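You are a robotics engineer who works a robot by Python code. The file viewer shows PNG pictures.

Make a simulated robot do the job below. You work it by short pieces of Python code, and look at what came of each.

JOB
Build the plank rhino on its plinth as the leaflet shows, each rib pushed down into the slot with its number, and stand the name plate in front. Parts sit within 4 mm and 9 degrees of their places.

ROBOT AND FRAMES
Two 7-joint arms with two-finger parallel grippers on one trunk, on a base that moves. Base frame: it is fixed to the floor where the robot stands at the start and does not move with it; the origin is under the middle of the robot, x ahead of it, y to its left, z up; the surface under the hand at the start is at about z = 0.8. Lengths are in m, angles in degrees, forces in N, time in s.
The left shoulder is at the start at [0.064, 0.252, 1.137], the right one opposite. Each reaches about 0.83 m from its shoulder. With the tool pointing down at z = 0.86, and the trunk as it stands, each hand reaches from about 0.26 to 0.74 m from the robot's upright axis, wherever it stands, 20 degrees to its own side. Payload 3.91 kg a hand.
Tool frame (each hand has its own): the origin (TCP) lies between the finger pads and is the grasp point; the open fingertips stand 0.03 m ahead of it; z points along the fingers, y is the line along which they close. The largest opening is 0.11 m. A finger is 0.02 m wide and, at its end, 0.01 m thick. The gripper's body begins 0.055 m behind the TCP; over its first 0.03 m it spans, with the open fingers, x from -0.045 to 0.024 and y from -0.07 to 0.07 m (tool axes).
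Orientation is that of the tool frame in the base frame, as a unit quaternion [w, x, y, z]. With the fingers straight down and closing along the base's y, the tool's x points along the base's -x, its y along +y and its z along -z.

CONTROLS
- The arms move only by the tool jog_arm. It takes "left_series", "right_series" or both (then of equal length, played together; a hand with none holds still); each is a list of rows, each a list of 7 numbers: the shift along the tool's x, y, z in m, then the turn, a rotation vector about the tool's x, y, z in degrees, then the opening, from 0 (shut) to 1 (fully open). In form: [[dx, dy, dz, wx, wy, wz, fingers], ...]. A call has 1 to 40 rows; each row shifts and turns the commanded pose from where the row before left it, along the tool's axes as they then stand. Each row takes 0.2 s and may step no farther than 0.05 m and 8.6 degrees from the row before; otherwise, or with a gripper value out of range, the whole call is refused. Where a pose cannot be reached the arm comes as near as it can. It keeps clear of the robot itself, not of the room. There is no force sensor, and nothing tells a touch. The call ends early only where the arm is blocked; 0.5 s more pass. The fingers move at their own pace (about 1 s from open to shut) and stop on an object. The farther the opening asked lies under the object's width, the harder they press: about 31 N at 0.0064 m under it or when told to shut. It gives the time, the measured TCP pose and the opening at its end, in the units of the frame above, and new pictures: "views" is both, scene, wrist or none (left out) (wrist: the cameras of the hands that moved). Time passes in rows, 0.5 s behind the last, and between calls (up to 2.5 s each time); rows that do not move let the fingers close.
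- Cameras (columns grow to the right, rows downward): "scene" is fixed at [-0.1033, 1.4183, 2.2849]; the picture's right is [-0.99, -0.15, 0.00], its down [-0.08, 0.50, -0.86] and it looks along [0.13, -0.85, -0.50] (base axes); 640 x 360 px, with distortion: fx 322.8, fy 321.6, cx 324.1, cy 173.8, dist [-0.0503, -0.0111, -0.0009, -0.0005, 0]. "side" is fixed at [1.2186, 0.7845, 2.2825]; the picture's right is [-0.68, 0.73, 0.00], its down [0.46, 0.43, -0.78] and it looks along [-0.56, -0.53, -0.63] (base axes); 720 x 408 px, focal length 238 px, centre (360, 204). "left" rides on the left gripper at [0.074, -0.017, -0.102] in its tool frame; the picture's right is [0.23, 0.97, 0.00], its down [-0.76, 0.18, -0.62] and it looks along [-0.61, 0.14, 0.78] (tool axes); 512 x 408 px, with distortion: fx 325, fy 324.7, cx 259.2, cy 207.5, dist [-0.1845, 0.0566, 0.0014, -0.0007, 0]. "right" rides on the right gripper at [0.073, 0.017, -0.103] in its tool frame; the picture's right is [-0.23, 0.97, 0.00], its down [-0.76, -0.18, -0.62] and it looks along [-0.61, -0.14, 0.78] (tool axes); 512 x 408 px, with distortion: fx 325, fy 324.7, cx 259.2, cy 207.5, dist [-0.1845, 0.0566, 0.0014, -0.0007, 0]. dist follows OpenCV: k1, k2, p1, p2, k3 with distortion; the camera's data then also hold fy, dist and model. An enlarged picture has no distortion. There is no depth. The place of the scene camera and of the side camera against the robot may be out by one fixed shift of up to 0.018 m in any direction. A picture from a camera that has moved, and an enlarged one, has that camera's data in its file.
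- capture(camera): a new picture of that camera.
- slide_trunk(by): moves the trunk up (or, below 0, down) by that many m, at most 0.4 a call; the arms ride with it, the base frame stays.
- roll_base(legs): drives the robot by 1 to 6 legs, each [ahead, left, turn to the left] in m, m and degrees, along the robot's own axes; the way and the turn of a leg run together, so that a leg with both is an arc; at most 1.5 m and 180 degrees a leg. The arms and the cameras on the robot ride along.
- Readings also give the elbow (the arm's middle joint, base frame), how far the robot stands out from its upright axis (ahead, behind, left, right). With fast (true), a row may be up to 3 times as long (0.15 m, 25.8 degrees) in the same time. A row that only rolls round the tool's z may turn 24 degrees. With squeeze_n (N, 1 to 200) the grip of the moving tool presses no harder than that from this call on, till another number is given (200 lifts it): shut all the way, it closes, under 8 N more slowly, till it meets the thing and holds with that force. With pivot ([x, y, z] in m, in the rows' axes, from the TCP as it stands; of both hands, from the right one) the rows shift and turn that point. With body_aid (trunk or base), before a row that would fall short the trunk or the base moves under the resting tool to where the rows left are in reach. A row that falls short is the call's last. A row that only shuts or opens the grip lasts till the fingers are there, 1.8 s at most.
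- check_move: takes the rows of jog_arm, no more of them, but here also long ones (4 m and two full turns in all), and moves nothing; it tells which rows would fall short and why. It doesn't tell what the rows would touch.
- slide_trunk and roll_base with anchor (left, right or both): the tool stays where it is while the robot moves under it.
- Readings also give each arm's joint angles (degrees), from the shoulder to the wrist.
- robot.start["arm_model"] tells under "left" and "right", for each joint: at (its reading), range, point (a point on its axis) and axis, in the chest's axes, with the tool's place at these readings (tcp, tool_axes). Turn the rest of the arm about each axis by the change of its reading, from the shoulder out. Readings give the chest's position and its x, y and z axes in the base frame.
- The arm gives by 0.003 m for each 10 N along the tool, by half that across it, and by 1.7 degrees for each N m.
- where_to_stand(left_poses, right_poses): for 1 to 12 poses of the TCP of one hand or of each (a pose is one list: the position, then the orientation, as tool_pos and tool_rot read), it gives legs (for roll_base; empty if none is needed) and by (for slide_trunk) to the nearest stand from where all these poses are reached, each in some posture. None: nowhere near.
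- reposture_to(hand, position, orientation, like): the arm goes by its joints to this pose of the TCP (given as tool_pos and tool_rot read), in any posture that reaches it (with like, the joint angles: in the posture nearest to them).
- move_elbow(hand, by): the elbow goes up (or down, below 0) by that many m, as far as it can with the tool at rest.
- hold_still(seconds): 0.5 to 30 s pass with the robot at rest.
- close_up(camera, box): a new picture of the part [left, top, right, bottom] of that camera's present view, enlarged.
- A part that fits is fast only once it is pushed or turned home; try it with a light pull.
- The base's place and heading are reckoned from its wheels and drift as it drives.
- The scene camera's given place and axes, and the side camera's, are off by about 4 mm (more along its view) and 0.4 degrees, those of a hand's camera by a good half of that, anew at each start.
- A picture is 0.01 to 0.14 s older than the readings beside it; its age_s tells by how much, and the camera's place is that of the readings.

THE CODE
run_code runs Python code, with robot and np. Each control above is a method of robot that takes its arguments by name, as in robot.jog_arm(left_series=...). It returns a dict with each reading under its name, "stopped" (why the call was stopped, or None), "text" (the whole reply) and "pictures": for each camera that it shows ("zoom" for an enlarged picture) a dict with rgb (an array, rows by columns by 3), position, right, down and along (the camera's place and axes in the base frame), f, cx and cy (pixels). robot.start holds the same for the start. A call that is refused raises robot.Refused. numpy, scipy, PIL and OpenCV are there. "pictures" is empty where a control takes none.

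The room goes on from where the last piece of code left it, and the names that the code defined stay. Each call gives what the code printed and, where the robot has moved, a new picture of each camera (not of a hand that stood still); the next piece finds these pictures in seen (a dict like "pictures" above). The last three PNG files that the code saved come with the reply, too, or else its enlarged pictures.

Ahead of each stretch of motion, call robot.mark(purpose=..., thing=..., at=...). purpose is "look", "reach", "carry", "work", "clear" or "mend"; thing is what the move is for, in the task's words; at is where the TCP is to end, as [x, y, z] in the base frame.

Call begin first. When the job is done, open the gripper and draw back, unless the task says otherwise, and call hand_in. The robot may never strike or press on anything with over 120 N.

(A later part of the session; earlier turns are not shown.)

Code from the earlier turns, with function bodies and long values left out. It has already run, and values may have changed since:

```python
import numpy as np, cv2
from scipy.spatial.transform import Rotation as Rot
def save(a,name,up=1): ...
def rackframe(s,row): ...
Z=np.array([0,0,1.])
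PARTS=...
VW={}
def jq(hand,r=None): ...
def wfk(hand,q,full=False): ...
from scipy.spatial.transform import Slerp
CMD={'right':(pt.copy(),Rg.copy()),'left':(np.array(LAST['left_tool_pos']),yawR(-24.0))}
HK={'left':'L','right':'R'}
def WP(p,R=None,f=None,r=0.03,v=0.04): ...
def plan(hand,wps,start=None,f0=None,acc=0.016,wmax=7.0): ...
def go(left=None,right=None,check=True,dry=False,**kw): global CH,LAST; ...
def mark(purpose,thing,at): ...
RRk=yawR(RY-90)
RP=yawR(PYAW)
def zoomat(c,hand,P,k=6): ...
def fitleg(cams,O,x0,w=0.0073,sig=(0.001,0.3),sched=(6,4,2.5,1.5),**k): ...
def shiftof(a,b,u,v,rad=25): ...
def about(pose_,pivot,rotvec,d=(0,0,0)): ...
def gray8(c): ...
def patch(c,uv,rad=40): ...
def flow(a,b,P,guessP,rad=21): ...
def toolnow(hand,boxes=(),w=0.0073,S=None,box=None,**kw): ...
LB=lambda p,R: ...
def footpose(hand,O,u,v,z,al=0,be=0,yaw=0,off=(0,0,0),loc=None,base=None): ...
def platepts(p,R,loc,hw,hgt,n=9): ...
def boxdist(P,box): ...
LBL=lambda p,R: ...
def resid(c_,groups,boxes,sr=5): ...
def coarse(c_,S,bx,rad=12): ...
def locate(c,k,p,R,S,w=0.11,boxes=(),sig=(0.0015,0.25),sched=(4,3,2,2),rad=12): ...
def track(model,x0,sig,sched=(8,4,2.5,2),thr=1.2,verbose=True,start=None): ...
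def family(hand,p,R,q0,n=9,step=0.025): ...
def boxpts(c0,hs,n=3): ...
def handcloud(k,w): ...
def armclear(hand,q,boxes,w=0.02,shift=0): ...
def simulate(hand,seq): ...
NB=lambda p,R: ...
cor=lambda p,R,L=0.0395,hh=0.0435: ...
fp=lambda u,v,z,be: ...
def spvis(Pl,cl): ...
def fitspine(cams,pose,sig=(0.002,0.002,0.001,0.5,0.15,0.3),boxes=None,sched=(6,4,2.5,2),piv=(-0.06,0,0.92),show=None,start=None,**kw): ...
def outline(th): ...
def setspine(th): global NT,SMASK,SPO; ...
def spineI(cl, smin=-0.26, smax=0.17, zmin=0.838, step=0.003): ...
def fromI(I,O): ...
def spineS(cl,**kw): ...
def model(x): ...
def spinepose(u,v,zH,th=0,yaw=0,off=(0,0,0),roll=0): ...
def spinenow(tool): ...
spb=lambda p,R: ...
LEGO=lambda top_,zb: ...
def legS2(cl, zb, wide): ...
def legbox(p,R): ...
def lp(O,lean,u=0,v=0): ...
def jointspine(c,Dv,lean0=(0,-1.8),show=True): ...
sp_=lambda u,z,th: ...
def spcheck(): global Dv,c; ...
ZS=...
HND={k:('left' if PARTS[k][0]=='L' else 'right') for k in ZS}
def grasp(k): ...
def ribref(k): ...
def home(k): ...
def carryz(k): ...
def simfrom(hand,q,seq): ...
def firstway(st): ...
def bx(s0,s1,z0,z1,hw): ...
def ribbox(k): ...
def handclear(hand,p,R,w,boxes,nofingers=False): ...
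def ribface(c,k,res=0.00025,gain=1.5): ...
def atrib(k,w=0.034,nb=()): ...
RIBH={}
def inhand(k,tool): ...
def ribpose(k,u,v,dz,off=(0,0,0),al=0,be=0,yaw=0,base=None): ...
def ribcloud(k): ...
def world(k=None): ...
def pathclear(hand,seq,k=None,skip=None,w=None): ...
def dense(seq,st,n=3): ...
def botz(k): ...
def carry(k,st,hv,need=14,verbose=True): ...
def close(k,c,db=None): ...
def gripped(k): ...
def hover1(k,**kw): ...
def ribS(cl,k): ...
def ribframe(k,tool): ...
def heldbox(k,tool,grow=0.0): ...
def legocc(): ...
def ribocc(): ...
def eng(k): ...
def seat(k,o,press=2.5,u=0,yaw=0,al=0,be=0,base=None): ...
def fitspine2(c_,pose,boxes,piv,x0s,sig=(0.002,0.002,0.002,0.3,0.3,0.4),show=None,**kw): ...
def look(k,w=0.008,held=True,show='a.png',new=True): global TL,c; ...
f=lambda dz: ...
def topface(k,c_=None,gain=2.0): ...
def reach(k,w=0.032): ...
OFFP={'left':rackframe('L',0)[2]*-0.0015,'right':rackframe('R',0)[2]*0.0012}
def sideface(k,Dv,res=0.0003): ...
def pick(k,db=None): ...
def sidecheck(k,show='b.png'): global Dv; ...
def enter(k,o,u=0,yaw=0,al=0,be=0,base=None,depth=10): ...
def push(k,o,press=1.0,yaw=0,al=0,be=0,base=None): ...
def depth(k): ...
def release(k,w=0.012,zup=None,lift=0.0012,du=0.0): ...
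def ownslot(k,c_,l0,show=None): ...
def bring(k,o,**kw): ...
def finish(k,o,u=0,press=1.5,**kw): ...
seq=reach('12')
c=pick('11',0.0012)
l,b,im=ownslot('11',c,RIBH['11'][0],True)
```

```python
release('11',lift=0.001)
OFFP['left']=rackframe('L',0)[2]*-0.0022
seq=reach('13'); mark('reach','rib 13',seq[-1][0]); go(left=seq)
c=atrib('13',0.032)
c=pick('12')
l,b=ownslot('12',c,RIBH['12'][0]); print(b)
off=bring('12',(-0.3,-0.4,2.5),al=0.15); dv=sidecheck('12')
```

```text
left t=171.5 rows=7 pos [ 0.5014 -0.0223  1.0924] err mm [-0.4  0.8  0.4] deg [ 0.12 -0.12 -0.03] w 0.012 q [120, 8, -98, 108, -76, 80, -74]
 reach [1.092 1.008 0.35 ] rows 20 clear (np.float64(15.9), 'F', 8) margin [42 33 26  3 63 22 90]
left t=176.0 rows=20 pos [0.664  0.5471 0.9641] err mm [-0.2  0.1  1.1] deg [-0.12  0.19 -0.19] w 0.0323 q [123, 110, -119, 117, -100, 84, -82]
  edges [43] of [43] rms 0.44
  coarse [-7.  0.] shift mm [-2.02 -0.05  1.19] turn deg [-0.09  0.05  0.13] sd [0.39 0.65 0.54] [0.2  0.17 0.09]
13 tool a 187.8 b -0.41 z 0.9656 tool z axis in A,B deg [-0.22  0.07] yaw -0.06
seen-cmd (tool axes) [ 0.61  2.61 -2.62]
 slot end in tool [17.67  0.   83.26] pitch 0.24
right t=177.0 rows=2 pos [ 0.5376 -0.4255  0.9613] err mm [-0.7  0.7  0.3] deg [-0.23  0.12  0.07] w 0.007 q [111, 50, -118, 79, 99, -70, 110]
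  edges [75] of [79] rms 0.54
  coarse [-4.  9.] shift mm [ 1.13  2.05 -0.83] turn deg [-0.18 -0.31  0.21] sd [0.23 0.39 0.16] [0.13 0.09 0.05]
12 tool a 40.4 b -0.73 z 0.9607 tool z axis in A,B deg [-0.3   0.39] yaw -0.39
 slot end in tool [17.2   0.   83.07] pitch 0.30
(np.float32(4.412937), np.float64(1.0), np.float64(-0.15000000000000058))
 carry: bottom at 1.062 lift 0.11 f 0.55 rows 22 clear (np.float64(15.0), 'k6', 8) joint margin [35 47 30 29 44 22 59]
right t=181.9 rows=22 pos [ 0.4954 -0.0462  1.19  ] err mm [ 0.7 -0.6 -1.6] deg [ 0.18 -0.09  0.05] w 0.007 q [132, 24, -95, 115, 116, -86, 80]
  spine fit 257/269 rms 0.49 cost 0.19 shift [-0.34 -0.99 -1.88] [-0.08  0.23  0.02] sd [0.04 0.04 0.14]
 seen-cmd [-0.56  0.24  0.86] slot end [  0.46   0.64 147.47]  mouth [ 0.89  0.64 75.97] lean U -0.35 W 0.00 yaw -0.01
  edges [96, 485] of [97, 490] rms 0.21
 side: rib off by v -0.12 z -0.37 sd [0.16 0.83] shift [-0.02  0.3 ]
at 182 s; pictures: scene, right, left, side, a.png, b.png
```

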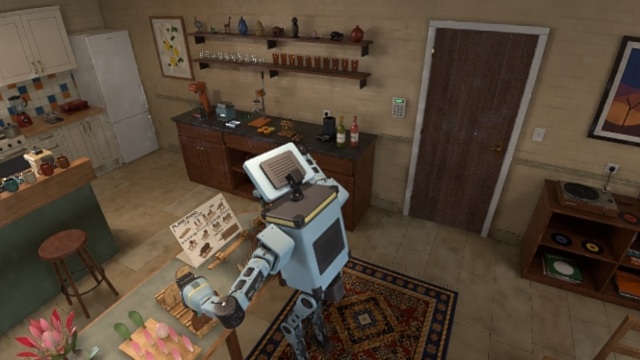

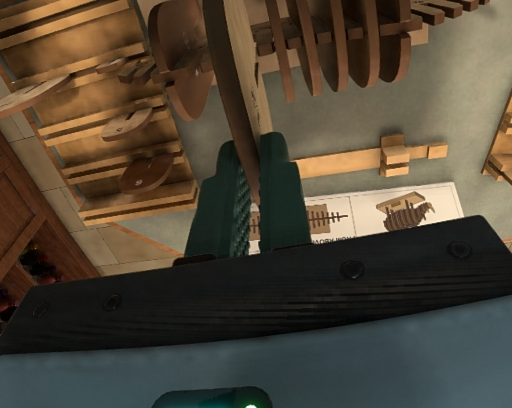

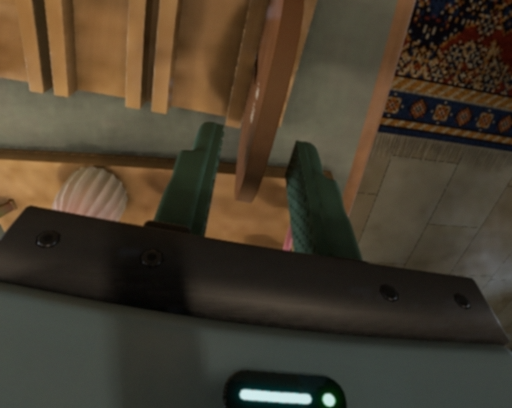

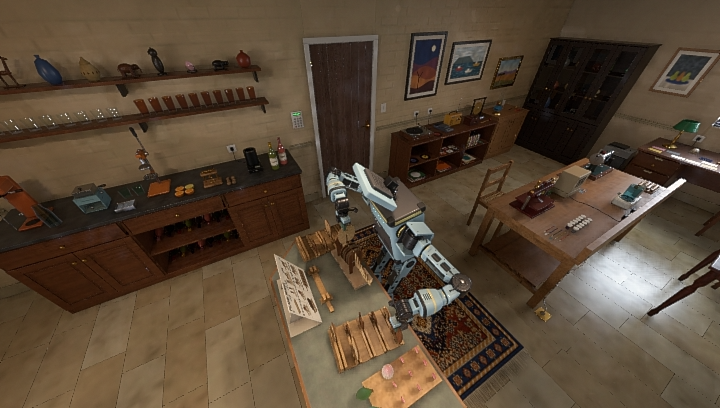

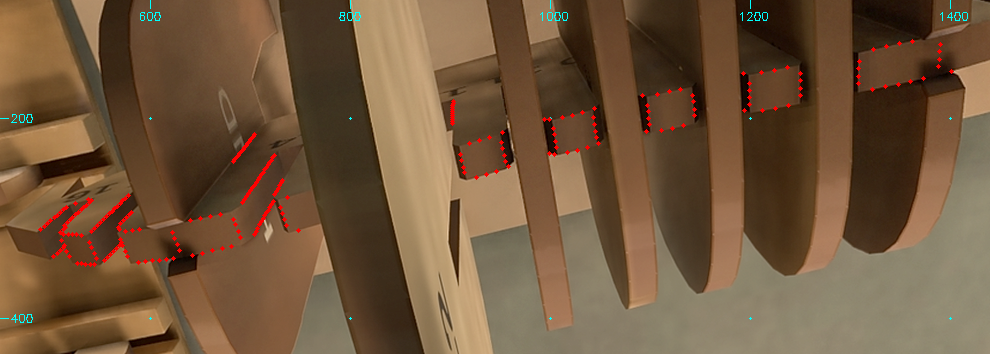

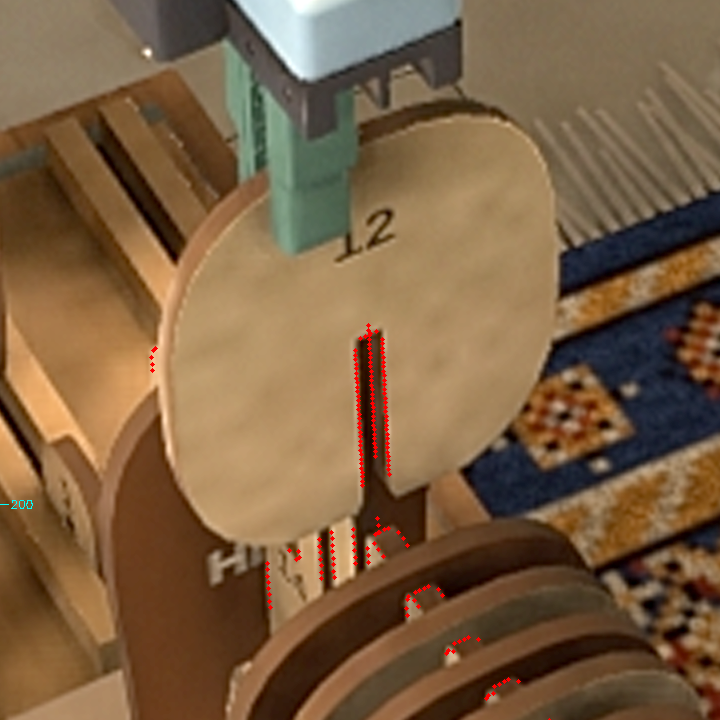

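```python
finish('12',(-0.2,0.1,1.4),al=0.15,press=1.8)
```

```text
right t=184.1 rows=10 pos [ 0.4937 -0.0462  1.1011] err mm [-0.5 -0.7 -0.1] deg [ 0.15 -0.32 -0.07] w 0.007 q [124, 24, -102, 120, 105, -77, 84]
  spine fit 280/296 rms 0.37 cost 0.17 shift [ 0.73 -0.82 -1.79] [-0.14  0.32 -0.03] sd [0.03 0.02 0.07]
 seen-cmd [-0.44 -0.32  1.34] slot end [ 0.62 -0.19 57.5 ]  mouth [  1.17   0.01 -14.  ] lean U -0.45 W -0.16 yaw 0.02
right t=185.7 rows=7 pos [ 0.4952 -0.0465  1.0434] err mm [ 1.  -1.   1.5] deg [ 0.05 -0.19 -0.18] w 0.007 q [120, 22, -108, 121, 98, -73, 86]
  spine fit 289/303 rms 0.55 cost 0.27 shift [-1.42 -0.95  0.5 ] [-0.21  0.44 -0.07] sd [0.02 0.02 0.05]
 seen-cmd [-0.45  0.01  4.16] slot end [ 0.38 -0.06  1.02]  mouth [  0.74  -0.03 -70.48] lean U -0.29 W -0.02 yaw 0.01
 depth 1.02 load 2.8 mm
at 186 s; pictures: scene, right, side, a.png
```

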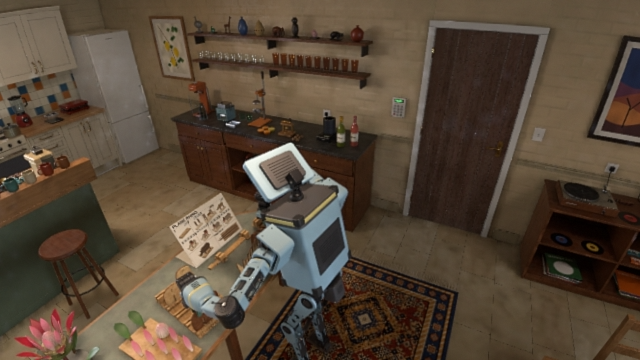

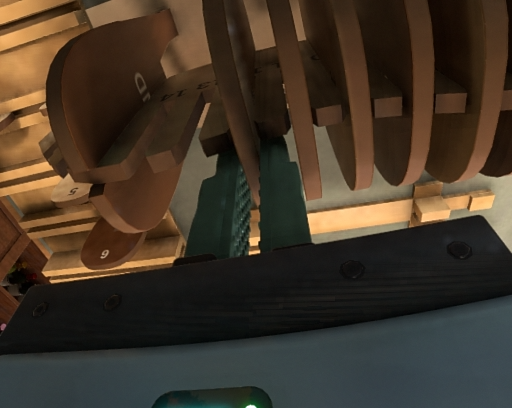

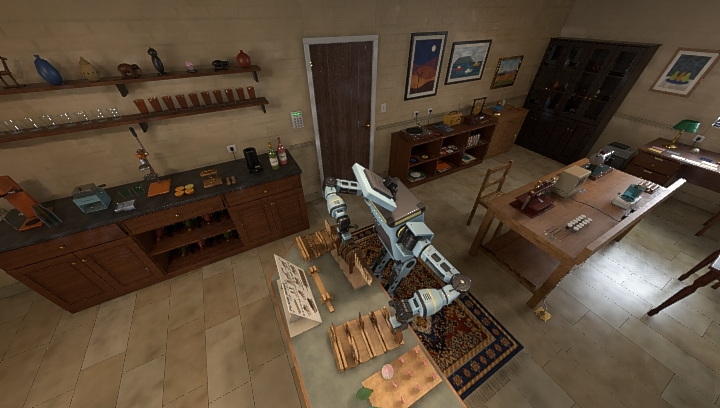

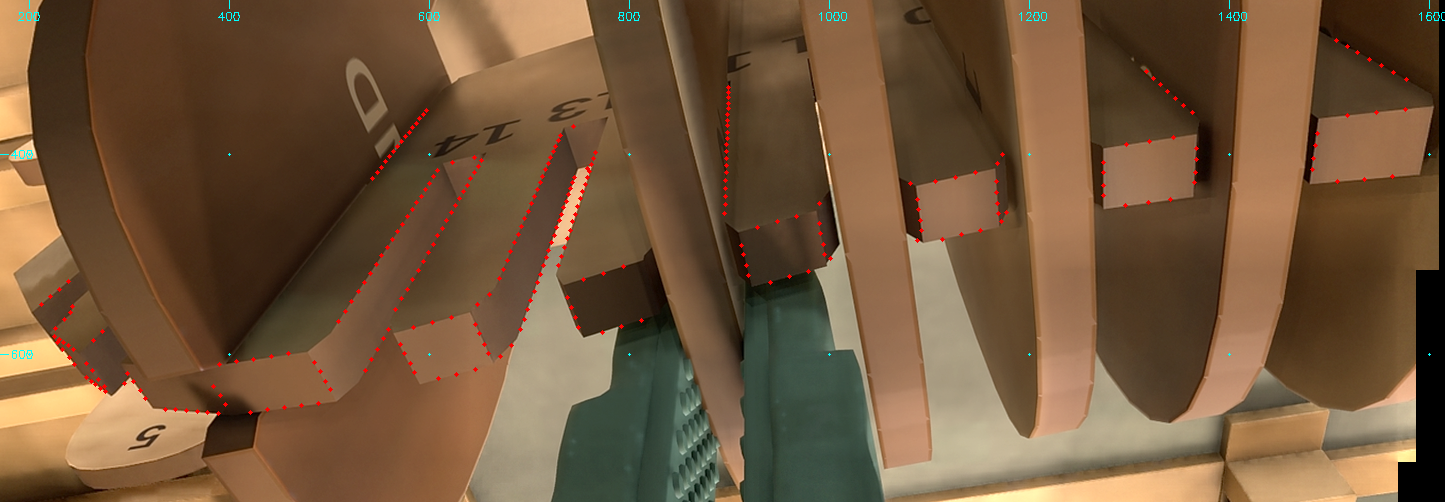

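```python
release('12',lift=0.0022)
OFFP['right']=rackframe('R',0)[2]*0.0003
seq=reach('14'); mark('reach','rib 14',seq[-1][0]); go(right=seq)
c=atrib('14',0.032)
c=pick('13',0.0007)
l,b=ownslot('13',c,RIBH['13'][0]); print(b)
RIBH['13']=(RIBH['13'][0]+[np.clip(b[1]-0.2,-1,1)*0.5e-3,0,0],RIBH['13'][1])
off=bring('13',(-0.7,-0.9,2.7),yaw=-0.15)
```

```text
right t=187.4 rows=7 pos [ 0.4944 -0.0468  1.092 ] err mm [ 0.2 -1.3  0. ] deg [ 0.05 -0.19 -0.18] w 0.0121 q [124, 24, -104, 120, 104, -76, 84]
 reach [1.092 1.006 0.35 ] rows 18 clear (np.float64(17.0), 'back', 11) margin [41 47 19 15 59 37 48]
right t=191.5 rows=18 pos [ 0.381  -0.3772  0.9604] err mm [-1.  -0.9 -0.6] deg [ 0.07 -0.09  0.16] w 0.0323 q [118, 76, -123, 116, 85, -72, 124]
  edges [72] of [73] rms 0.46
  coarse [-10.   6.] shift mm [ 1.81  0.64 -0.5 ] turn deg [-0.21 -0.29  0.23] sd [0.31 0.44 0.13] [0.15 0.1  0.05]
14 tool a 40.2 b -0.45 z 0.9610 tool z axis in A,B deg [-0.08  0.38] yaw -0.36
seen-cmd (tool axes) [-0.02 -0.15 -0.04]
 slot end in tool [16.07  0.   87.18] pitch -0.22
left t=192.5 rows=2 pos [0.6642 0.5456 0.9626] err mm [-0.6 -1.1 -0.4] deg [-0.16  0.04 -0.19] w 0.0068 q [122, 110, -120, 117, -101, 83, -82]
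  edges [39] of [39] rms 0.45
  coarse [-5. -1.] shift mm [-1.87 -0.04  1.61] turn deg [-0.12 -0.04  0.13] sd [0.42 0.65 0.53] [0.2  0.17 0.09]
13 tool a 187.1 b 0.02 z 0.9649 tool z axis in A,B deg [-0.21  0.09] yaw -0.1
 slot end in tool [15.36  0.   86.41] pitch -0.21
(np.float32(3.4590495), np.float64(1.0), np.float64(0.29999999999999916))
 carry: bottom at 1.062 lift 0.11 f 0.55 rows 24 clear (np.float64(16.0), 'F', 35) joint margin [34 24 29  8 64  9 90]
left t=197.7 rows=24 pos [ 0.4862 -0.0681  1.2017] err mm [-2.2 -0.5  1.1] deg [-0.15 -0.07 -0.03] w 0.0068 q [130, 1, -91, 93, -63, 88, -80]
  spine fit 353/367 rms 0.54 cost 0.26 shift [ 0.2  -0.18 -2.2 ] [-0.12 -0.1  -0.12] sd [0.05 0.04 0.15]
 seen-cmd [-0.67 -1.67  1.94] slot end [ -0.1   -0.87 150.33]  mouth [-0.18 -0.95 77.83] lean U 0.06 W 0.07 yaw 0.01
at 198 s; pictures: scene, right, left, side, b.png, a.png
```

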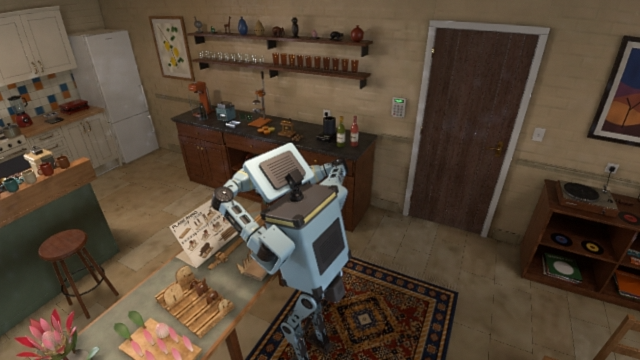

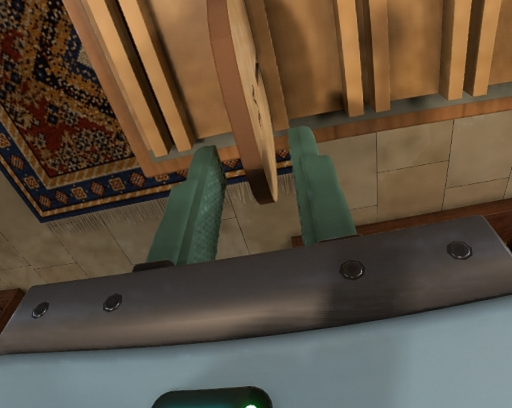

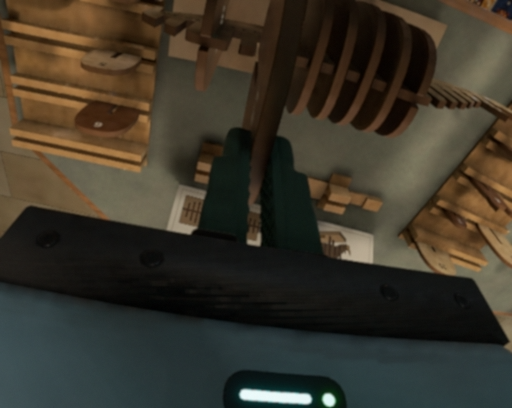

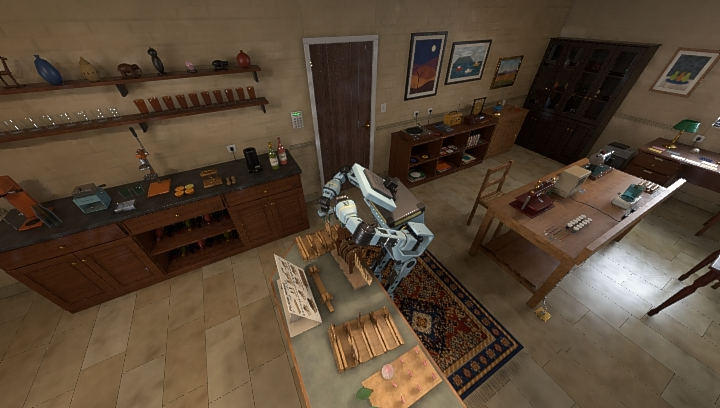

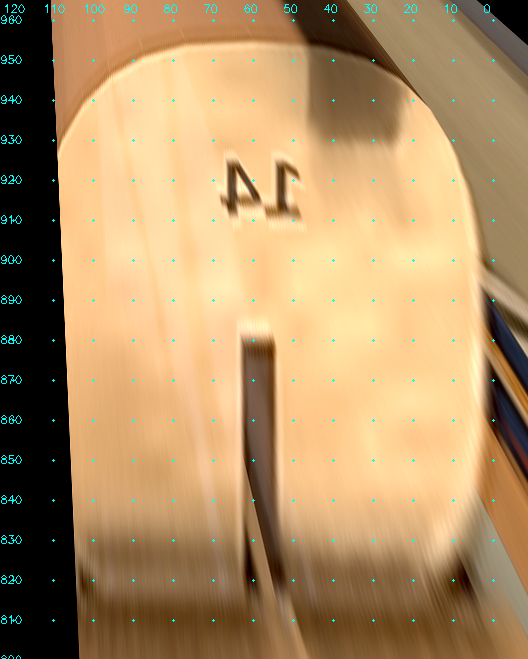

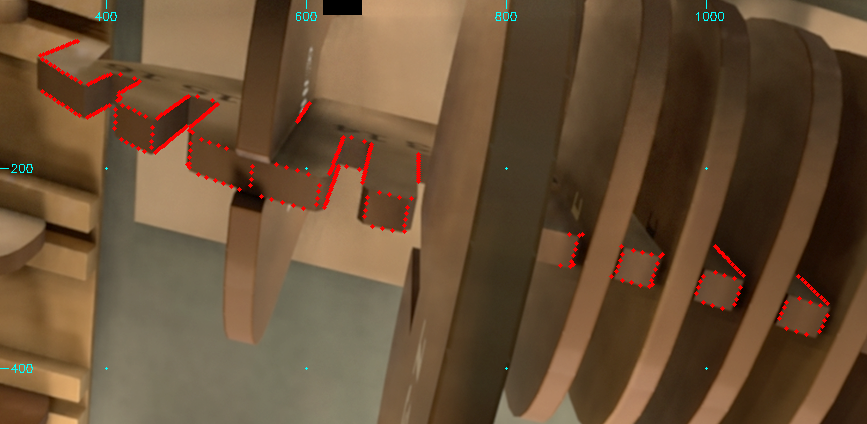

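```python
print(RIBH['13'][0]); l,b,im=ownslot('13',c,RIBH['13'][0],True); print(b)
l,b2,im2=ownslot('13',VW['h13'],RIBH['13'][0],True); print(b2)
save(np.hstack([im[:349,:249],im2[:349,:249]]),'a.png',2)
```

```text
[0.0158 0.     0.0864]
(np.float32(2.79813), np.float64(1.0), np.float64(-6.661338147750939e-16))
(np.float32(3.3973458), np.float64(0.5), np.float64(0.29999999999999916))
at 198 s; pictures: a.png
```

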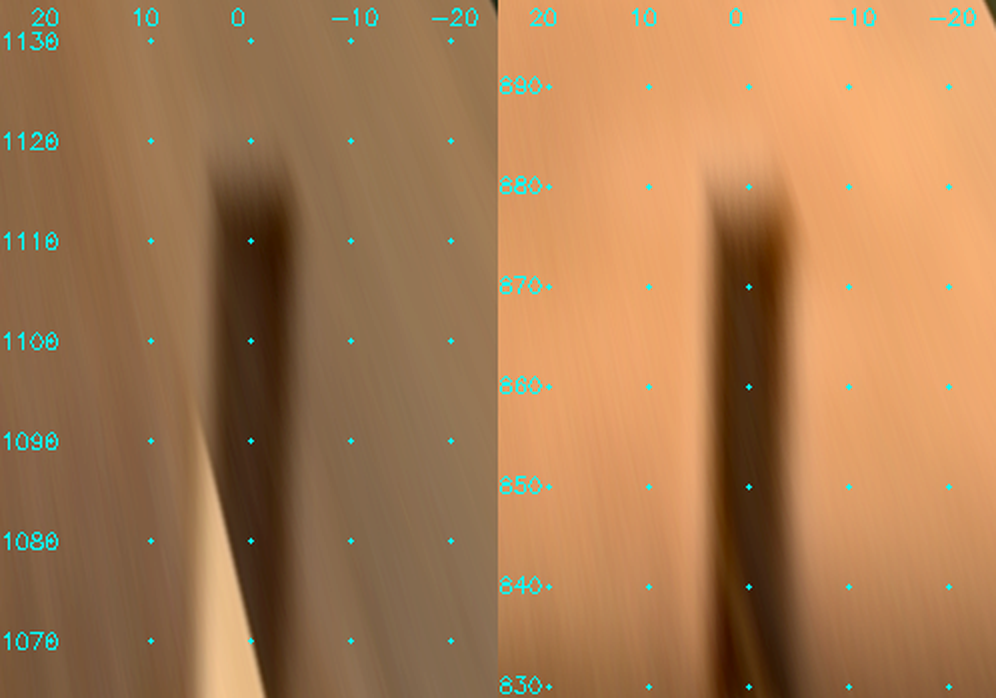

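```python
RIBH['13']=(np.array([0.0164,0,0.0857]),RIBH['13'][1])
finish('13',(-0.6,-1.2,2.2),yaw=-0.15,press=1.5)
```

```text
left t=200.3 rows=11 pos [ 0.488  -0.0686  1.1083] err mm [-1.3 -0.7  0.4] deg [-0.03  0.03 -0.03] w 0.0068 q [122, 1, -98, 98, -71, 80, -77]
  spine fit 334/348 rms 0.61 cost 0.33 shift [-0.42 -0.88 -0.8 ] [-0.22  0.05 -0.3 ] sd [0.04 0.03 0.08]
 seen-cmd [-1.01 -0.93  2.23] slot end [-0.34  0.04 58.65]  mouth [ -0.23  -0.16 -13.85] lean U -0.09 W 0.15 yaw 0.06
left t=202.0 rows=7 pos [ 0.4873 -0.0674  1.0497] err mm [-2.   0.5  1.9] deg [-0.02  0.03  0.08] w 0.0068 q [117, 0, -103, 100, -78, 75, -75]
  spine fit 321/335 rms 0.65 cost 0.35 shift [-1.08  0.54 -1.  ] [-0.02  0.11 -0.1 ] sd [0.02 0.03 0.05]
 seen-cmd [-0.62 -1.76  2.79] slot end [ 0.18 -0.62 -0.93]  mouth [  0.38  -0.67 -73.43] lean U -0.17 W 0.04 yaw 0.04
 depth -0.93 load 0.6 mm
at 202 s; pictures: scene, left, side, a.png
```

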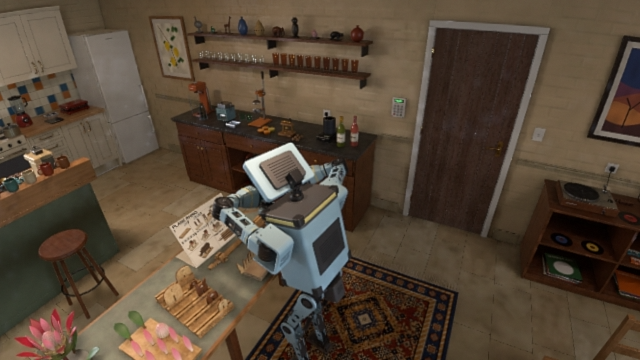

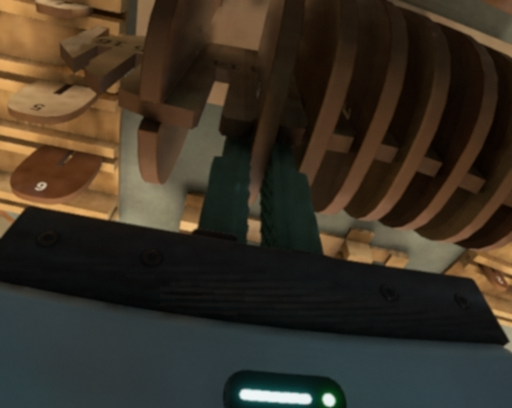

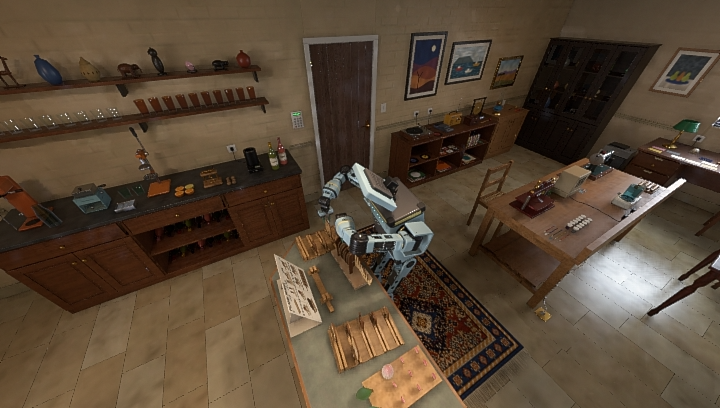

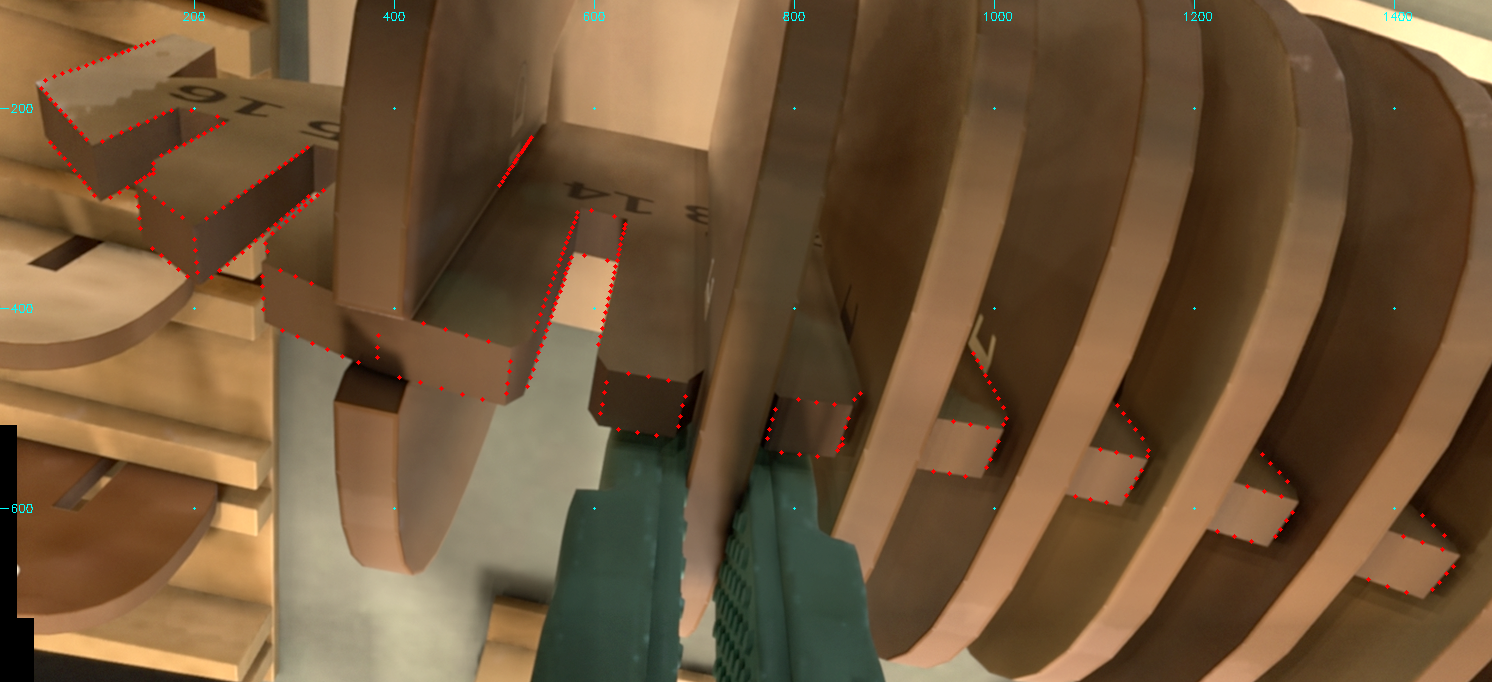

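```python
def extra(k,mm):
    hand=HND[k]; p,R=CMD[hand]; go(**{hand:[(p-Z*mm*1e-3,R,0.0)]}); off=look(k,show=None); print(' depth %.2f'%depth(k))
extra('13',1.8)
release('13',lift=0.002)
seq=reach('16'); mark('reach','rib 16',seq[-1][0]); go(left=seq)
c=atrib('16',0.032,('3','4'))
```

```text
left t=202.3 rows=1 pos [ 0.4872 -0.0675  1.0496] err mm [-2.1  0.4  3.6] deg [-0.15 -0.07 -0.03] w 0.0068 q [117, 0, -103, 100, -78, 75, -75]
  spine fit 318/331 rms 0.69 cost 0.35 shift [-1.12  0.61 -1.04] [-0.06  0.12 -0.11] sd [0.03 0.03 0.05]
 seen-cmd [-0.71 -1.7   4.56] slot end [ 0.02 -0.56 -0.97]  mouth [  0.17  -0.61 -73.47] lean U -0.12 W 0.04 yaw 0.04
 depth -0.97
left t=204.1 rows=7 pos [ 0.4887 -0.0682  1.0932] err mm [-0.6 -0.3  1.2] deg [-0.14  0.04 -0.03] w 0.0116 q [121, 0, -100, 99, -73, 78, -76]
 reach [1.1   0.943 0.35 ] rows 19 clear (np.float64(16.4), 'F', 12) margin [43 24 13 11 61 37 97]
left t=208.3 rows=19 pos [0.6854 0.4028 0.8982] err mm [-0.8  1.2  0.2] deg [0.1  0.06 0.06] w 0.0321 q [110, 82, -126, 118, -103, 64, -53]
  edges [61] of [63] rms 0.55
  coarse [-1. -4.] shift mm [0.08 0.69 0.79] turn deg [-0.06  0.13  0.08] sd [0.21 0.21 0.14] [0.15 0.12 0.05]
16 tool a 68.2 b -0.16 z 0.8991 tool z axis in A,B deg [-0.31 -0.15] yaw 0.15
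seen-cmd (tool axes) [-1.81  2.36 -1.14]
at 208 s; pictures: scene, left, side, a.png, b.png
```

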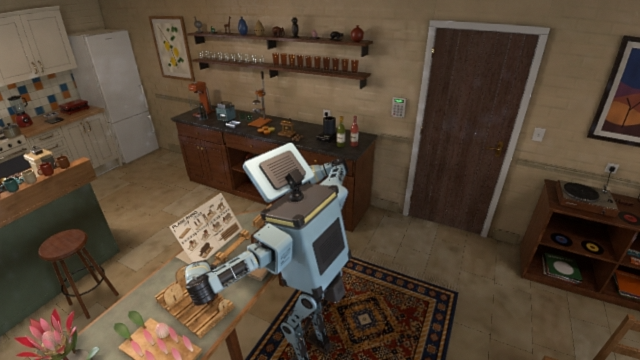

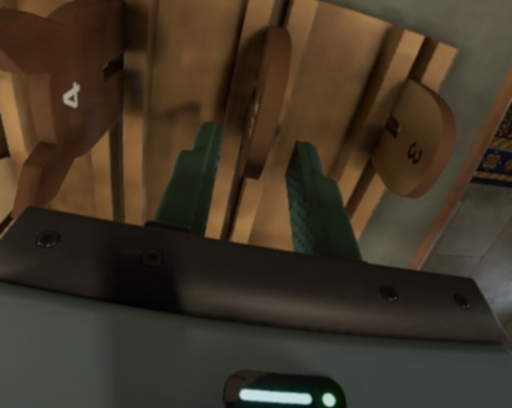

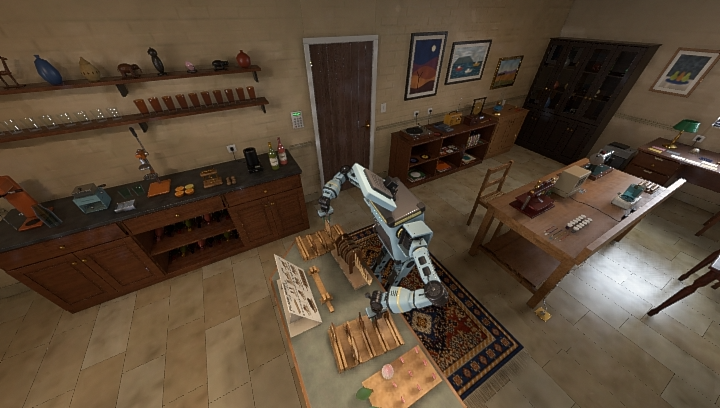

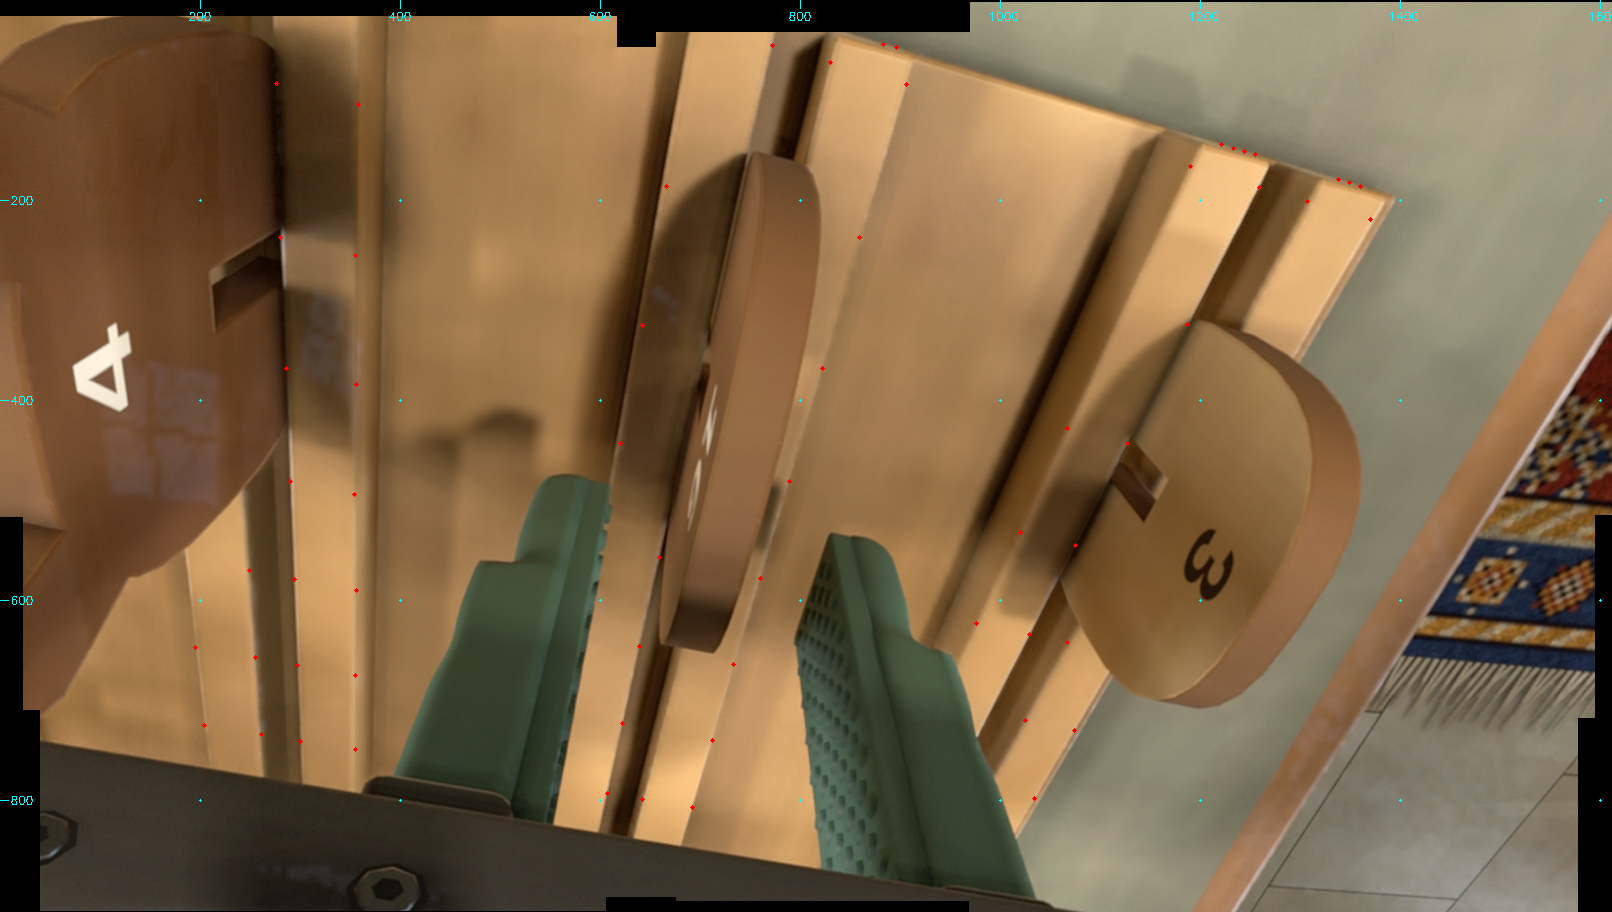

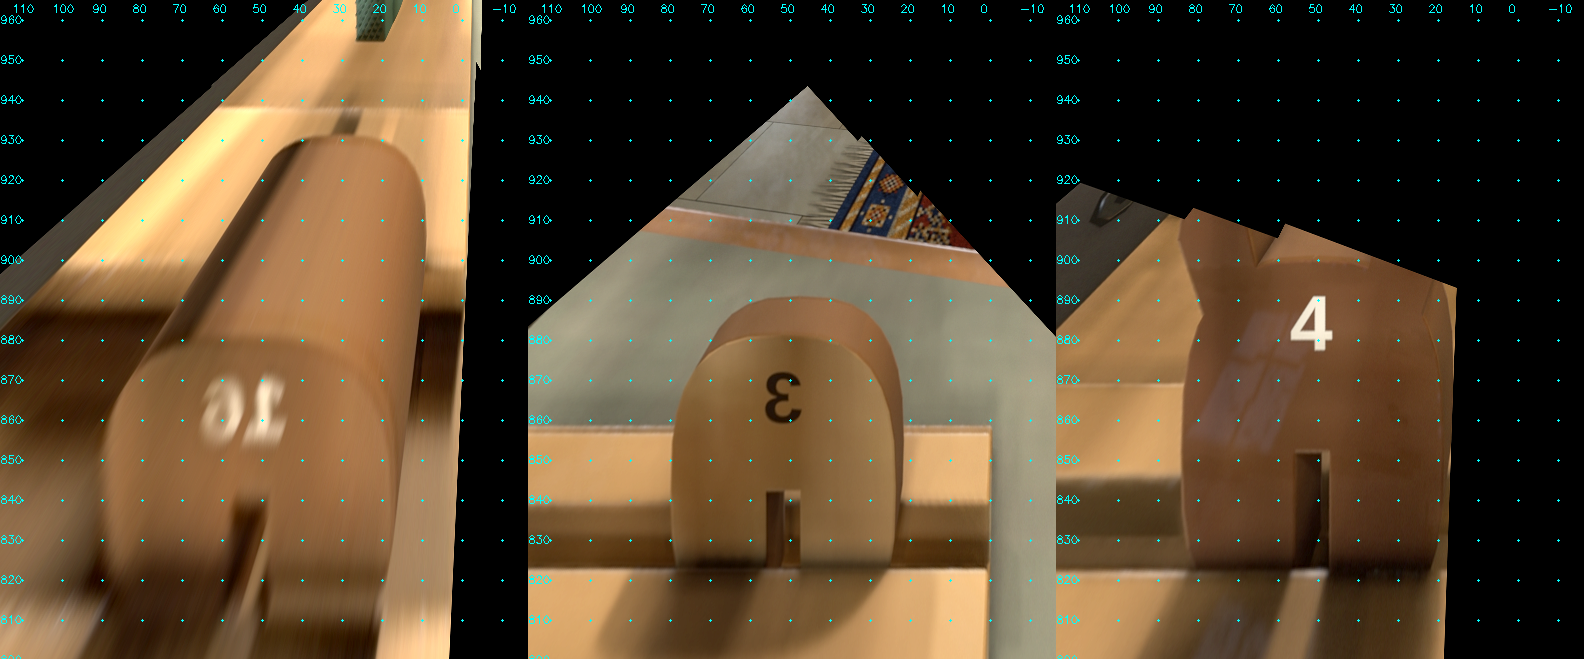

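```python
ZS['4']=852.3; ZS['3']=842.8; PARTS['3']=PARTS['3'][:3]+(0.8815,)
c=pick('14',0.0002)
l,b=ownslot('14',c,RIBH['14'][0]); print(b)
RIBH['14']=(RIBH['14'][0]+[np.clip(b[1]-0.9,-1,1)*0.5e-3,0,0],RIBH['14'][1])
off=bring('14',(-0.2,0.0,1.5),al=0.15); dv=sidecheck('14')
```

```text
slot end in tool [17.13  0.   83.02] pitch 0.08
right t=209.2 rows=2 pos [ 0.381  -0.3761  0.9618] err mm [-1.2  0.2  0.8] deg [ 0.07 -0.09  0.16] w 0.0071 q [119, 76, -124, 117, 85, -72, 124]
  edges [70] of [71] rms 0.47
  coarse [-3. 10.] shift mm [ 1.28  1.9  -0.77] turn deg [-0.09 -0.27  0.22] sd [0.31 0.45 0.13] [0.16 0.1  0.05]
14 tool a 40.5 b -0.78 z 0.9619 tool z axis in A,B deg [-0.05  0.42] yaw -0.35
 slot end in tool [16.79  0.   83.93] pitch 0.05
(np.float32(3.9853191), np.float64(0.5), np.float64(-0.15000000000000058))
 carry: bottom at 1.062 lift 0.11 f 0.8 rows 22 clear (np.float64(15.0), 'back', 38) joint margin [33 55 23 19 44 23 47]
right t=214.1 rows=22 pos [ 0.4799 -0.0905  1.1992] err mm [-1.8 -0.6 -2.2] deg [ 0.26 -0.12  0.05] w 0.0071 q [133, 32, -96, 117, 117, -88, 75]
  spine fit 221/221 rms 0.32 cost 0.09 shift [-1.35 -1.18 -2.16] [-0.11  0.28 -0.03] sd [0.06 0.06 0.16]
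 seen-cmd [-0.37 -0.52  0.92] slot end [  0.59  -0.36 148.78]  mouth [ 1.08 -0.23 76.78] lean U -0.39 W -0.10 yaw 0.13
  edges [93, 473] of [97, 479] rms 0.22
 side: rib off by v -0.35 z -0.51 sd [0.16 0.8 ] shift [-0.07  0.23]
at 214 s; pictures: scene, right, side, a.png, b.png
```

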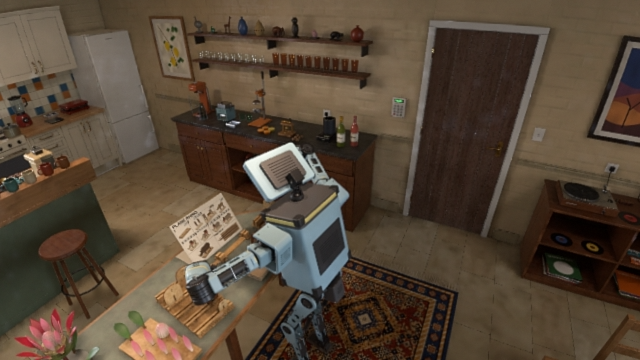

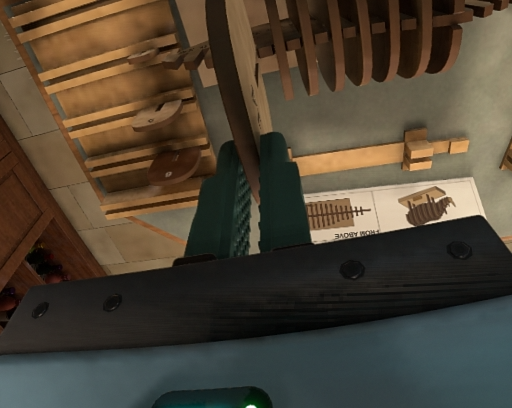

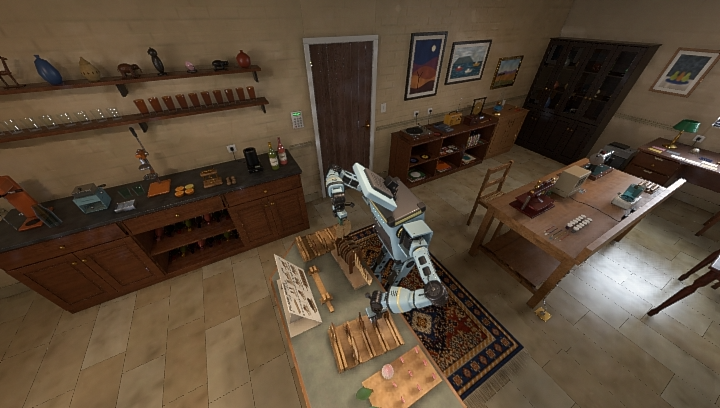

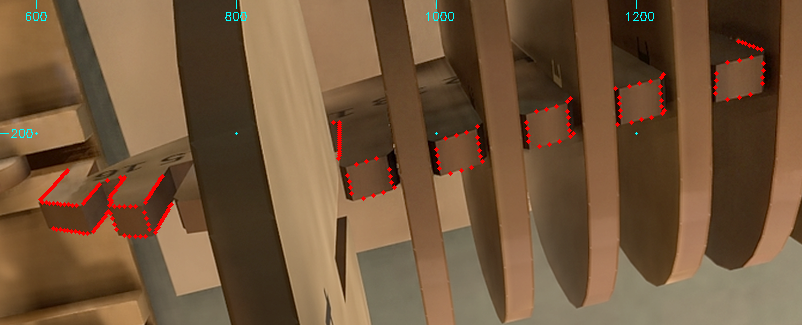

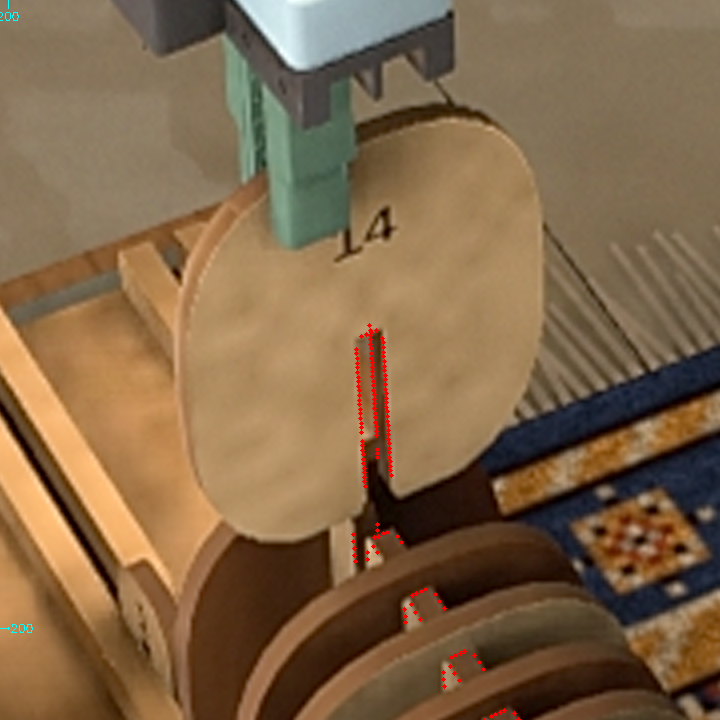

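```python
finish('14',(0.0,-0.55,1.3),al=0.15,press=1.8)
```

```text
right t=216.5 rows=11 pos [ 0.4815 -0.092   1.1093] err mm [-0.7 -1.7 -0.3] deg [ 0.27 -0.01  0.05] w 0.0071 q [126, 32, -102, 123, 106, -80, 78]
  spine fit 242/249 rms 0.35 cost 0.12 shift [-0.45 -1.41 -0.99] [-0.03  0.37 -0.05] sd [0.04 0.04 0.07]
 seen-cmd [-0.83  0.27  1.64] slot end [ 0.04  0.82 57.73]  mouth [  0.62   0.82 -14.27] lean U -0.46 W -0.00 yaw 0.10
right t=218.2 rows=7 pos [ 0.4813 -0.0917  1.0527] err mm [-0.9 -1.4  2.6] deg [ 0.27 -0.01  0.05] w 0.0071 q [120, 31, -108, 124, 98, -75, 81]
  spine fit 223/227 rms 0.46 cost 0.19 shift [-1.27 -0.88 -1.75] [ 0.03  0.31 -0.02] sd [0.03 0.04 0.05]
 seen-cmd [-0.54 -0.32  4.43] slot end [0.35 0.22 1.  ]  mouth [  0.96   0.22 -71.  ] lean U -0.48 W 0.00 yaw 0.12
 depth 1.00 load 2.8 mm
at 218 s; pictures: scene, right, side, a.png
```

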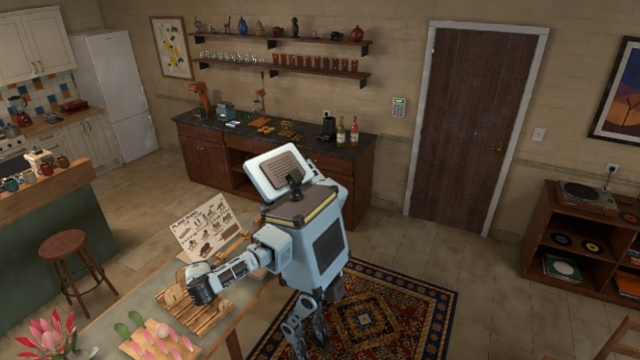

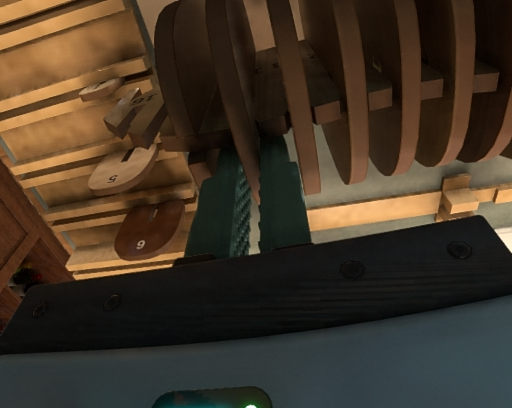

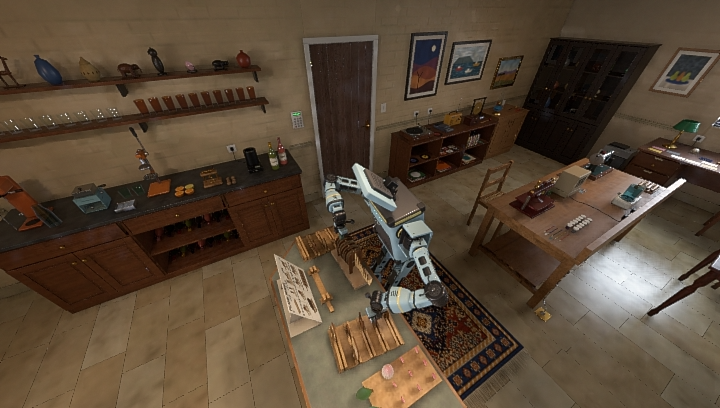

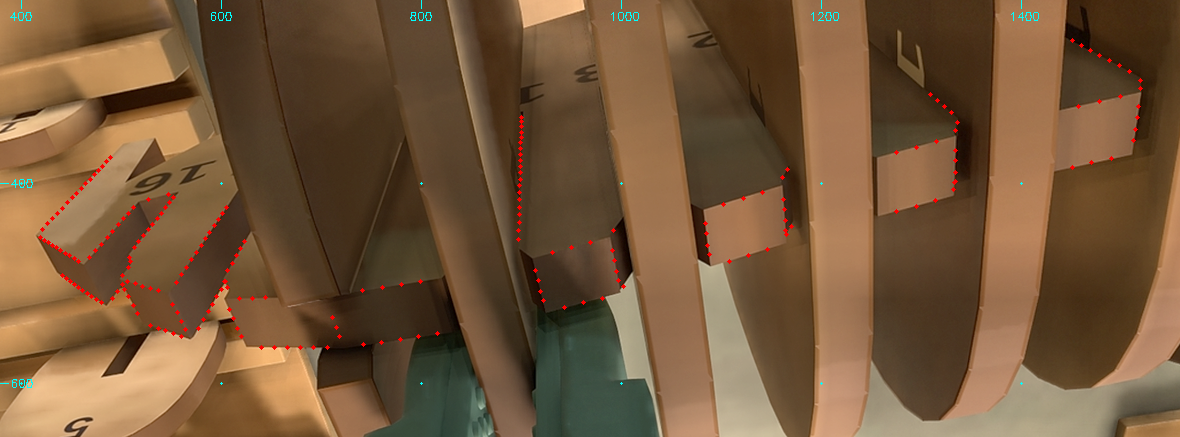

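```python
def armspheres(hand,q,w=0.02):
    p,R,pts=wfk(hand,q,True); wr,el=pts[5],pts[3]; d=(el-wr)/np.linalg.norm(el-wr)
    sp=[(wr,0.048)]+[(wr+d*s,r_) for s,r_ in((0.04,0.045),(0.07,0.062),(0.09,0.064),(0.11,0.064),(0.14,0.058),(0.17,0.05),(0.22,0.045),(0.27,0.05))]+[(el,0.068)]+[(p-R[:,2]*z,0.045) for z in(0.17,0.2)]
    hc=p+handcloud(HK[hand],w)@R.T
    return np.vstack([np.c_[hc,np.zeros(len(hc))],[np.r_[a,b] for a,b in sp]])
def armarm(ql,qr):
    A=armspheres('left',ql); B=armspheres('right',qr); return 1e3*(np.linalg.norm(A[:,None,:3]-B[None,:,:3],axis=2)-A[:,None,3]-B[None,:,3]).min()
g5,R5=grasp('5'); A_=RRk[:,0]
g16=grasp('16'); t16=ribpose('16',0,0,0)
sL=plan('left',[WP(g16[0]+Z*0.25),WP(t16[0]*[1,1,0]+Z*1.16,RP),WP(t16[0],RP)]); QL,_,_=simfrom('left',jq('left'),sL)
for da,dz in((0,0),(-0.04,0.04),(-0.07,0.05),(-0.1,0.05)):
    s=plan('right',[WP(CMD['right'][0]*[1,1,0]+Z*1.095),WP(g5*[1,1,0]+A_*da+Z*1.08,R5),WP(g5+A_*da+Z*dz,R5)]); QR,E,m=simfrom('right',jq('right'),s)
    print(da,dz,round(min(armarm(q,QR[-1]) for q in QL)),QR[-1].round(),E)
```

```text
0 0 23 [ 111.   48. -124.  105.   87.  -62.  140.] 5.982841138315991e-07
-0.04 0.04 53 [ 115.   54. -122.  106.   91.  -67.  133.] 5.868336892680825e-07
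-0.07 0.05 66 [ 116.   58. -122.  104.   92.  -68.  128.] 5.942635996912773e-07
-0.1 0.05 83 [ 116.   61. -122.  102.   92.  -69.  122.] 5.661658147348329e-07
at 218 s; pictures: none, as the robot has not moved
```

```python
release('14',lift=0.0024)
pk=g5+A_*-0.065+Z*0.05; st=CMD['right']
seq=plan('right',[WP((st[0]*0.5+pk*0.5)*[1,1,0]+Z*1.092,Slerp([0,1],Rot.from_matrix(np.array([st[1],R5])))(0.6).as_matrix(),0.032,r=0.08),WP(pk,R5)])
cl=pathclear('right',dense(seq,st)); print(cl); assert cl[0]>12
mark('reach','rib 5',g5); go(right=seq)
c=atrib('5',0.032,('6','1'))
```

```text
right t=219.8 rows=6 pos [ 0.4823 -0.0904  1.0929] err mm [ 0.1 -0.1  0.9] deg [-0.18  0.05  0.05] w 0.012 q [124, 32, -104, 123, 104, -78, 79]
(np.float64(19.4), 'r14', 9)
right t=223.4 rows=16 pos [ 0.4775 -0.3479  0.9631] err mm [-0.5 -0.8 -0.9] deg [-0.28 -0.2   0.07] w 0.032 q [117, 58, -122, 105, 92, -68, 128]
  edges [135] of [136] rms 0.41
  coarse [-1. 10.] shift mm [ 0.7   0.06 -1.55] turn deg [ 0.1  -0.05  0.09] sd [0.15 0.31 0.1 ] [0.08 0.05 0.03]
5 tool a 96.6 b 1.44 z 0.9632 tool z axis in A,B deg [-0.08  0.34] yaw -0.3
seen-cmd (tool axes) [-0.6   1.44  0.8 ]
at 223 s; pictures: scene, right, side, a.png, b.png
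```

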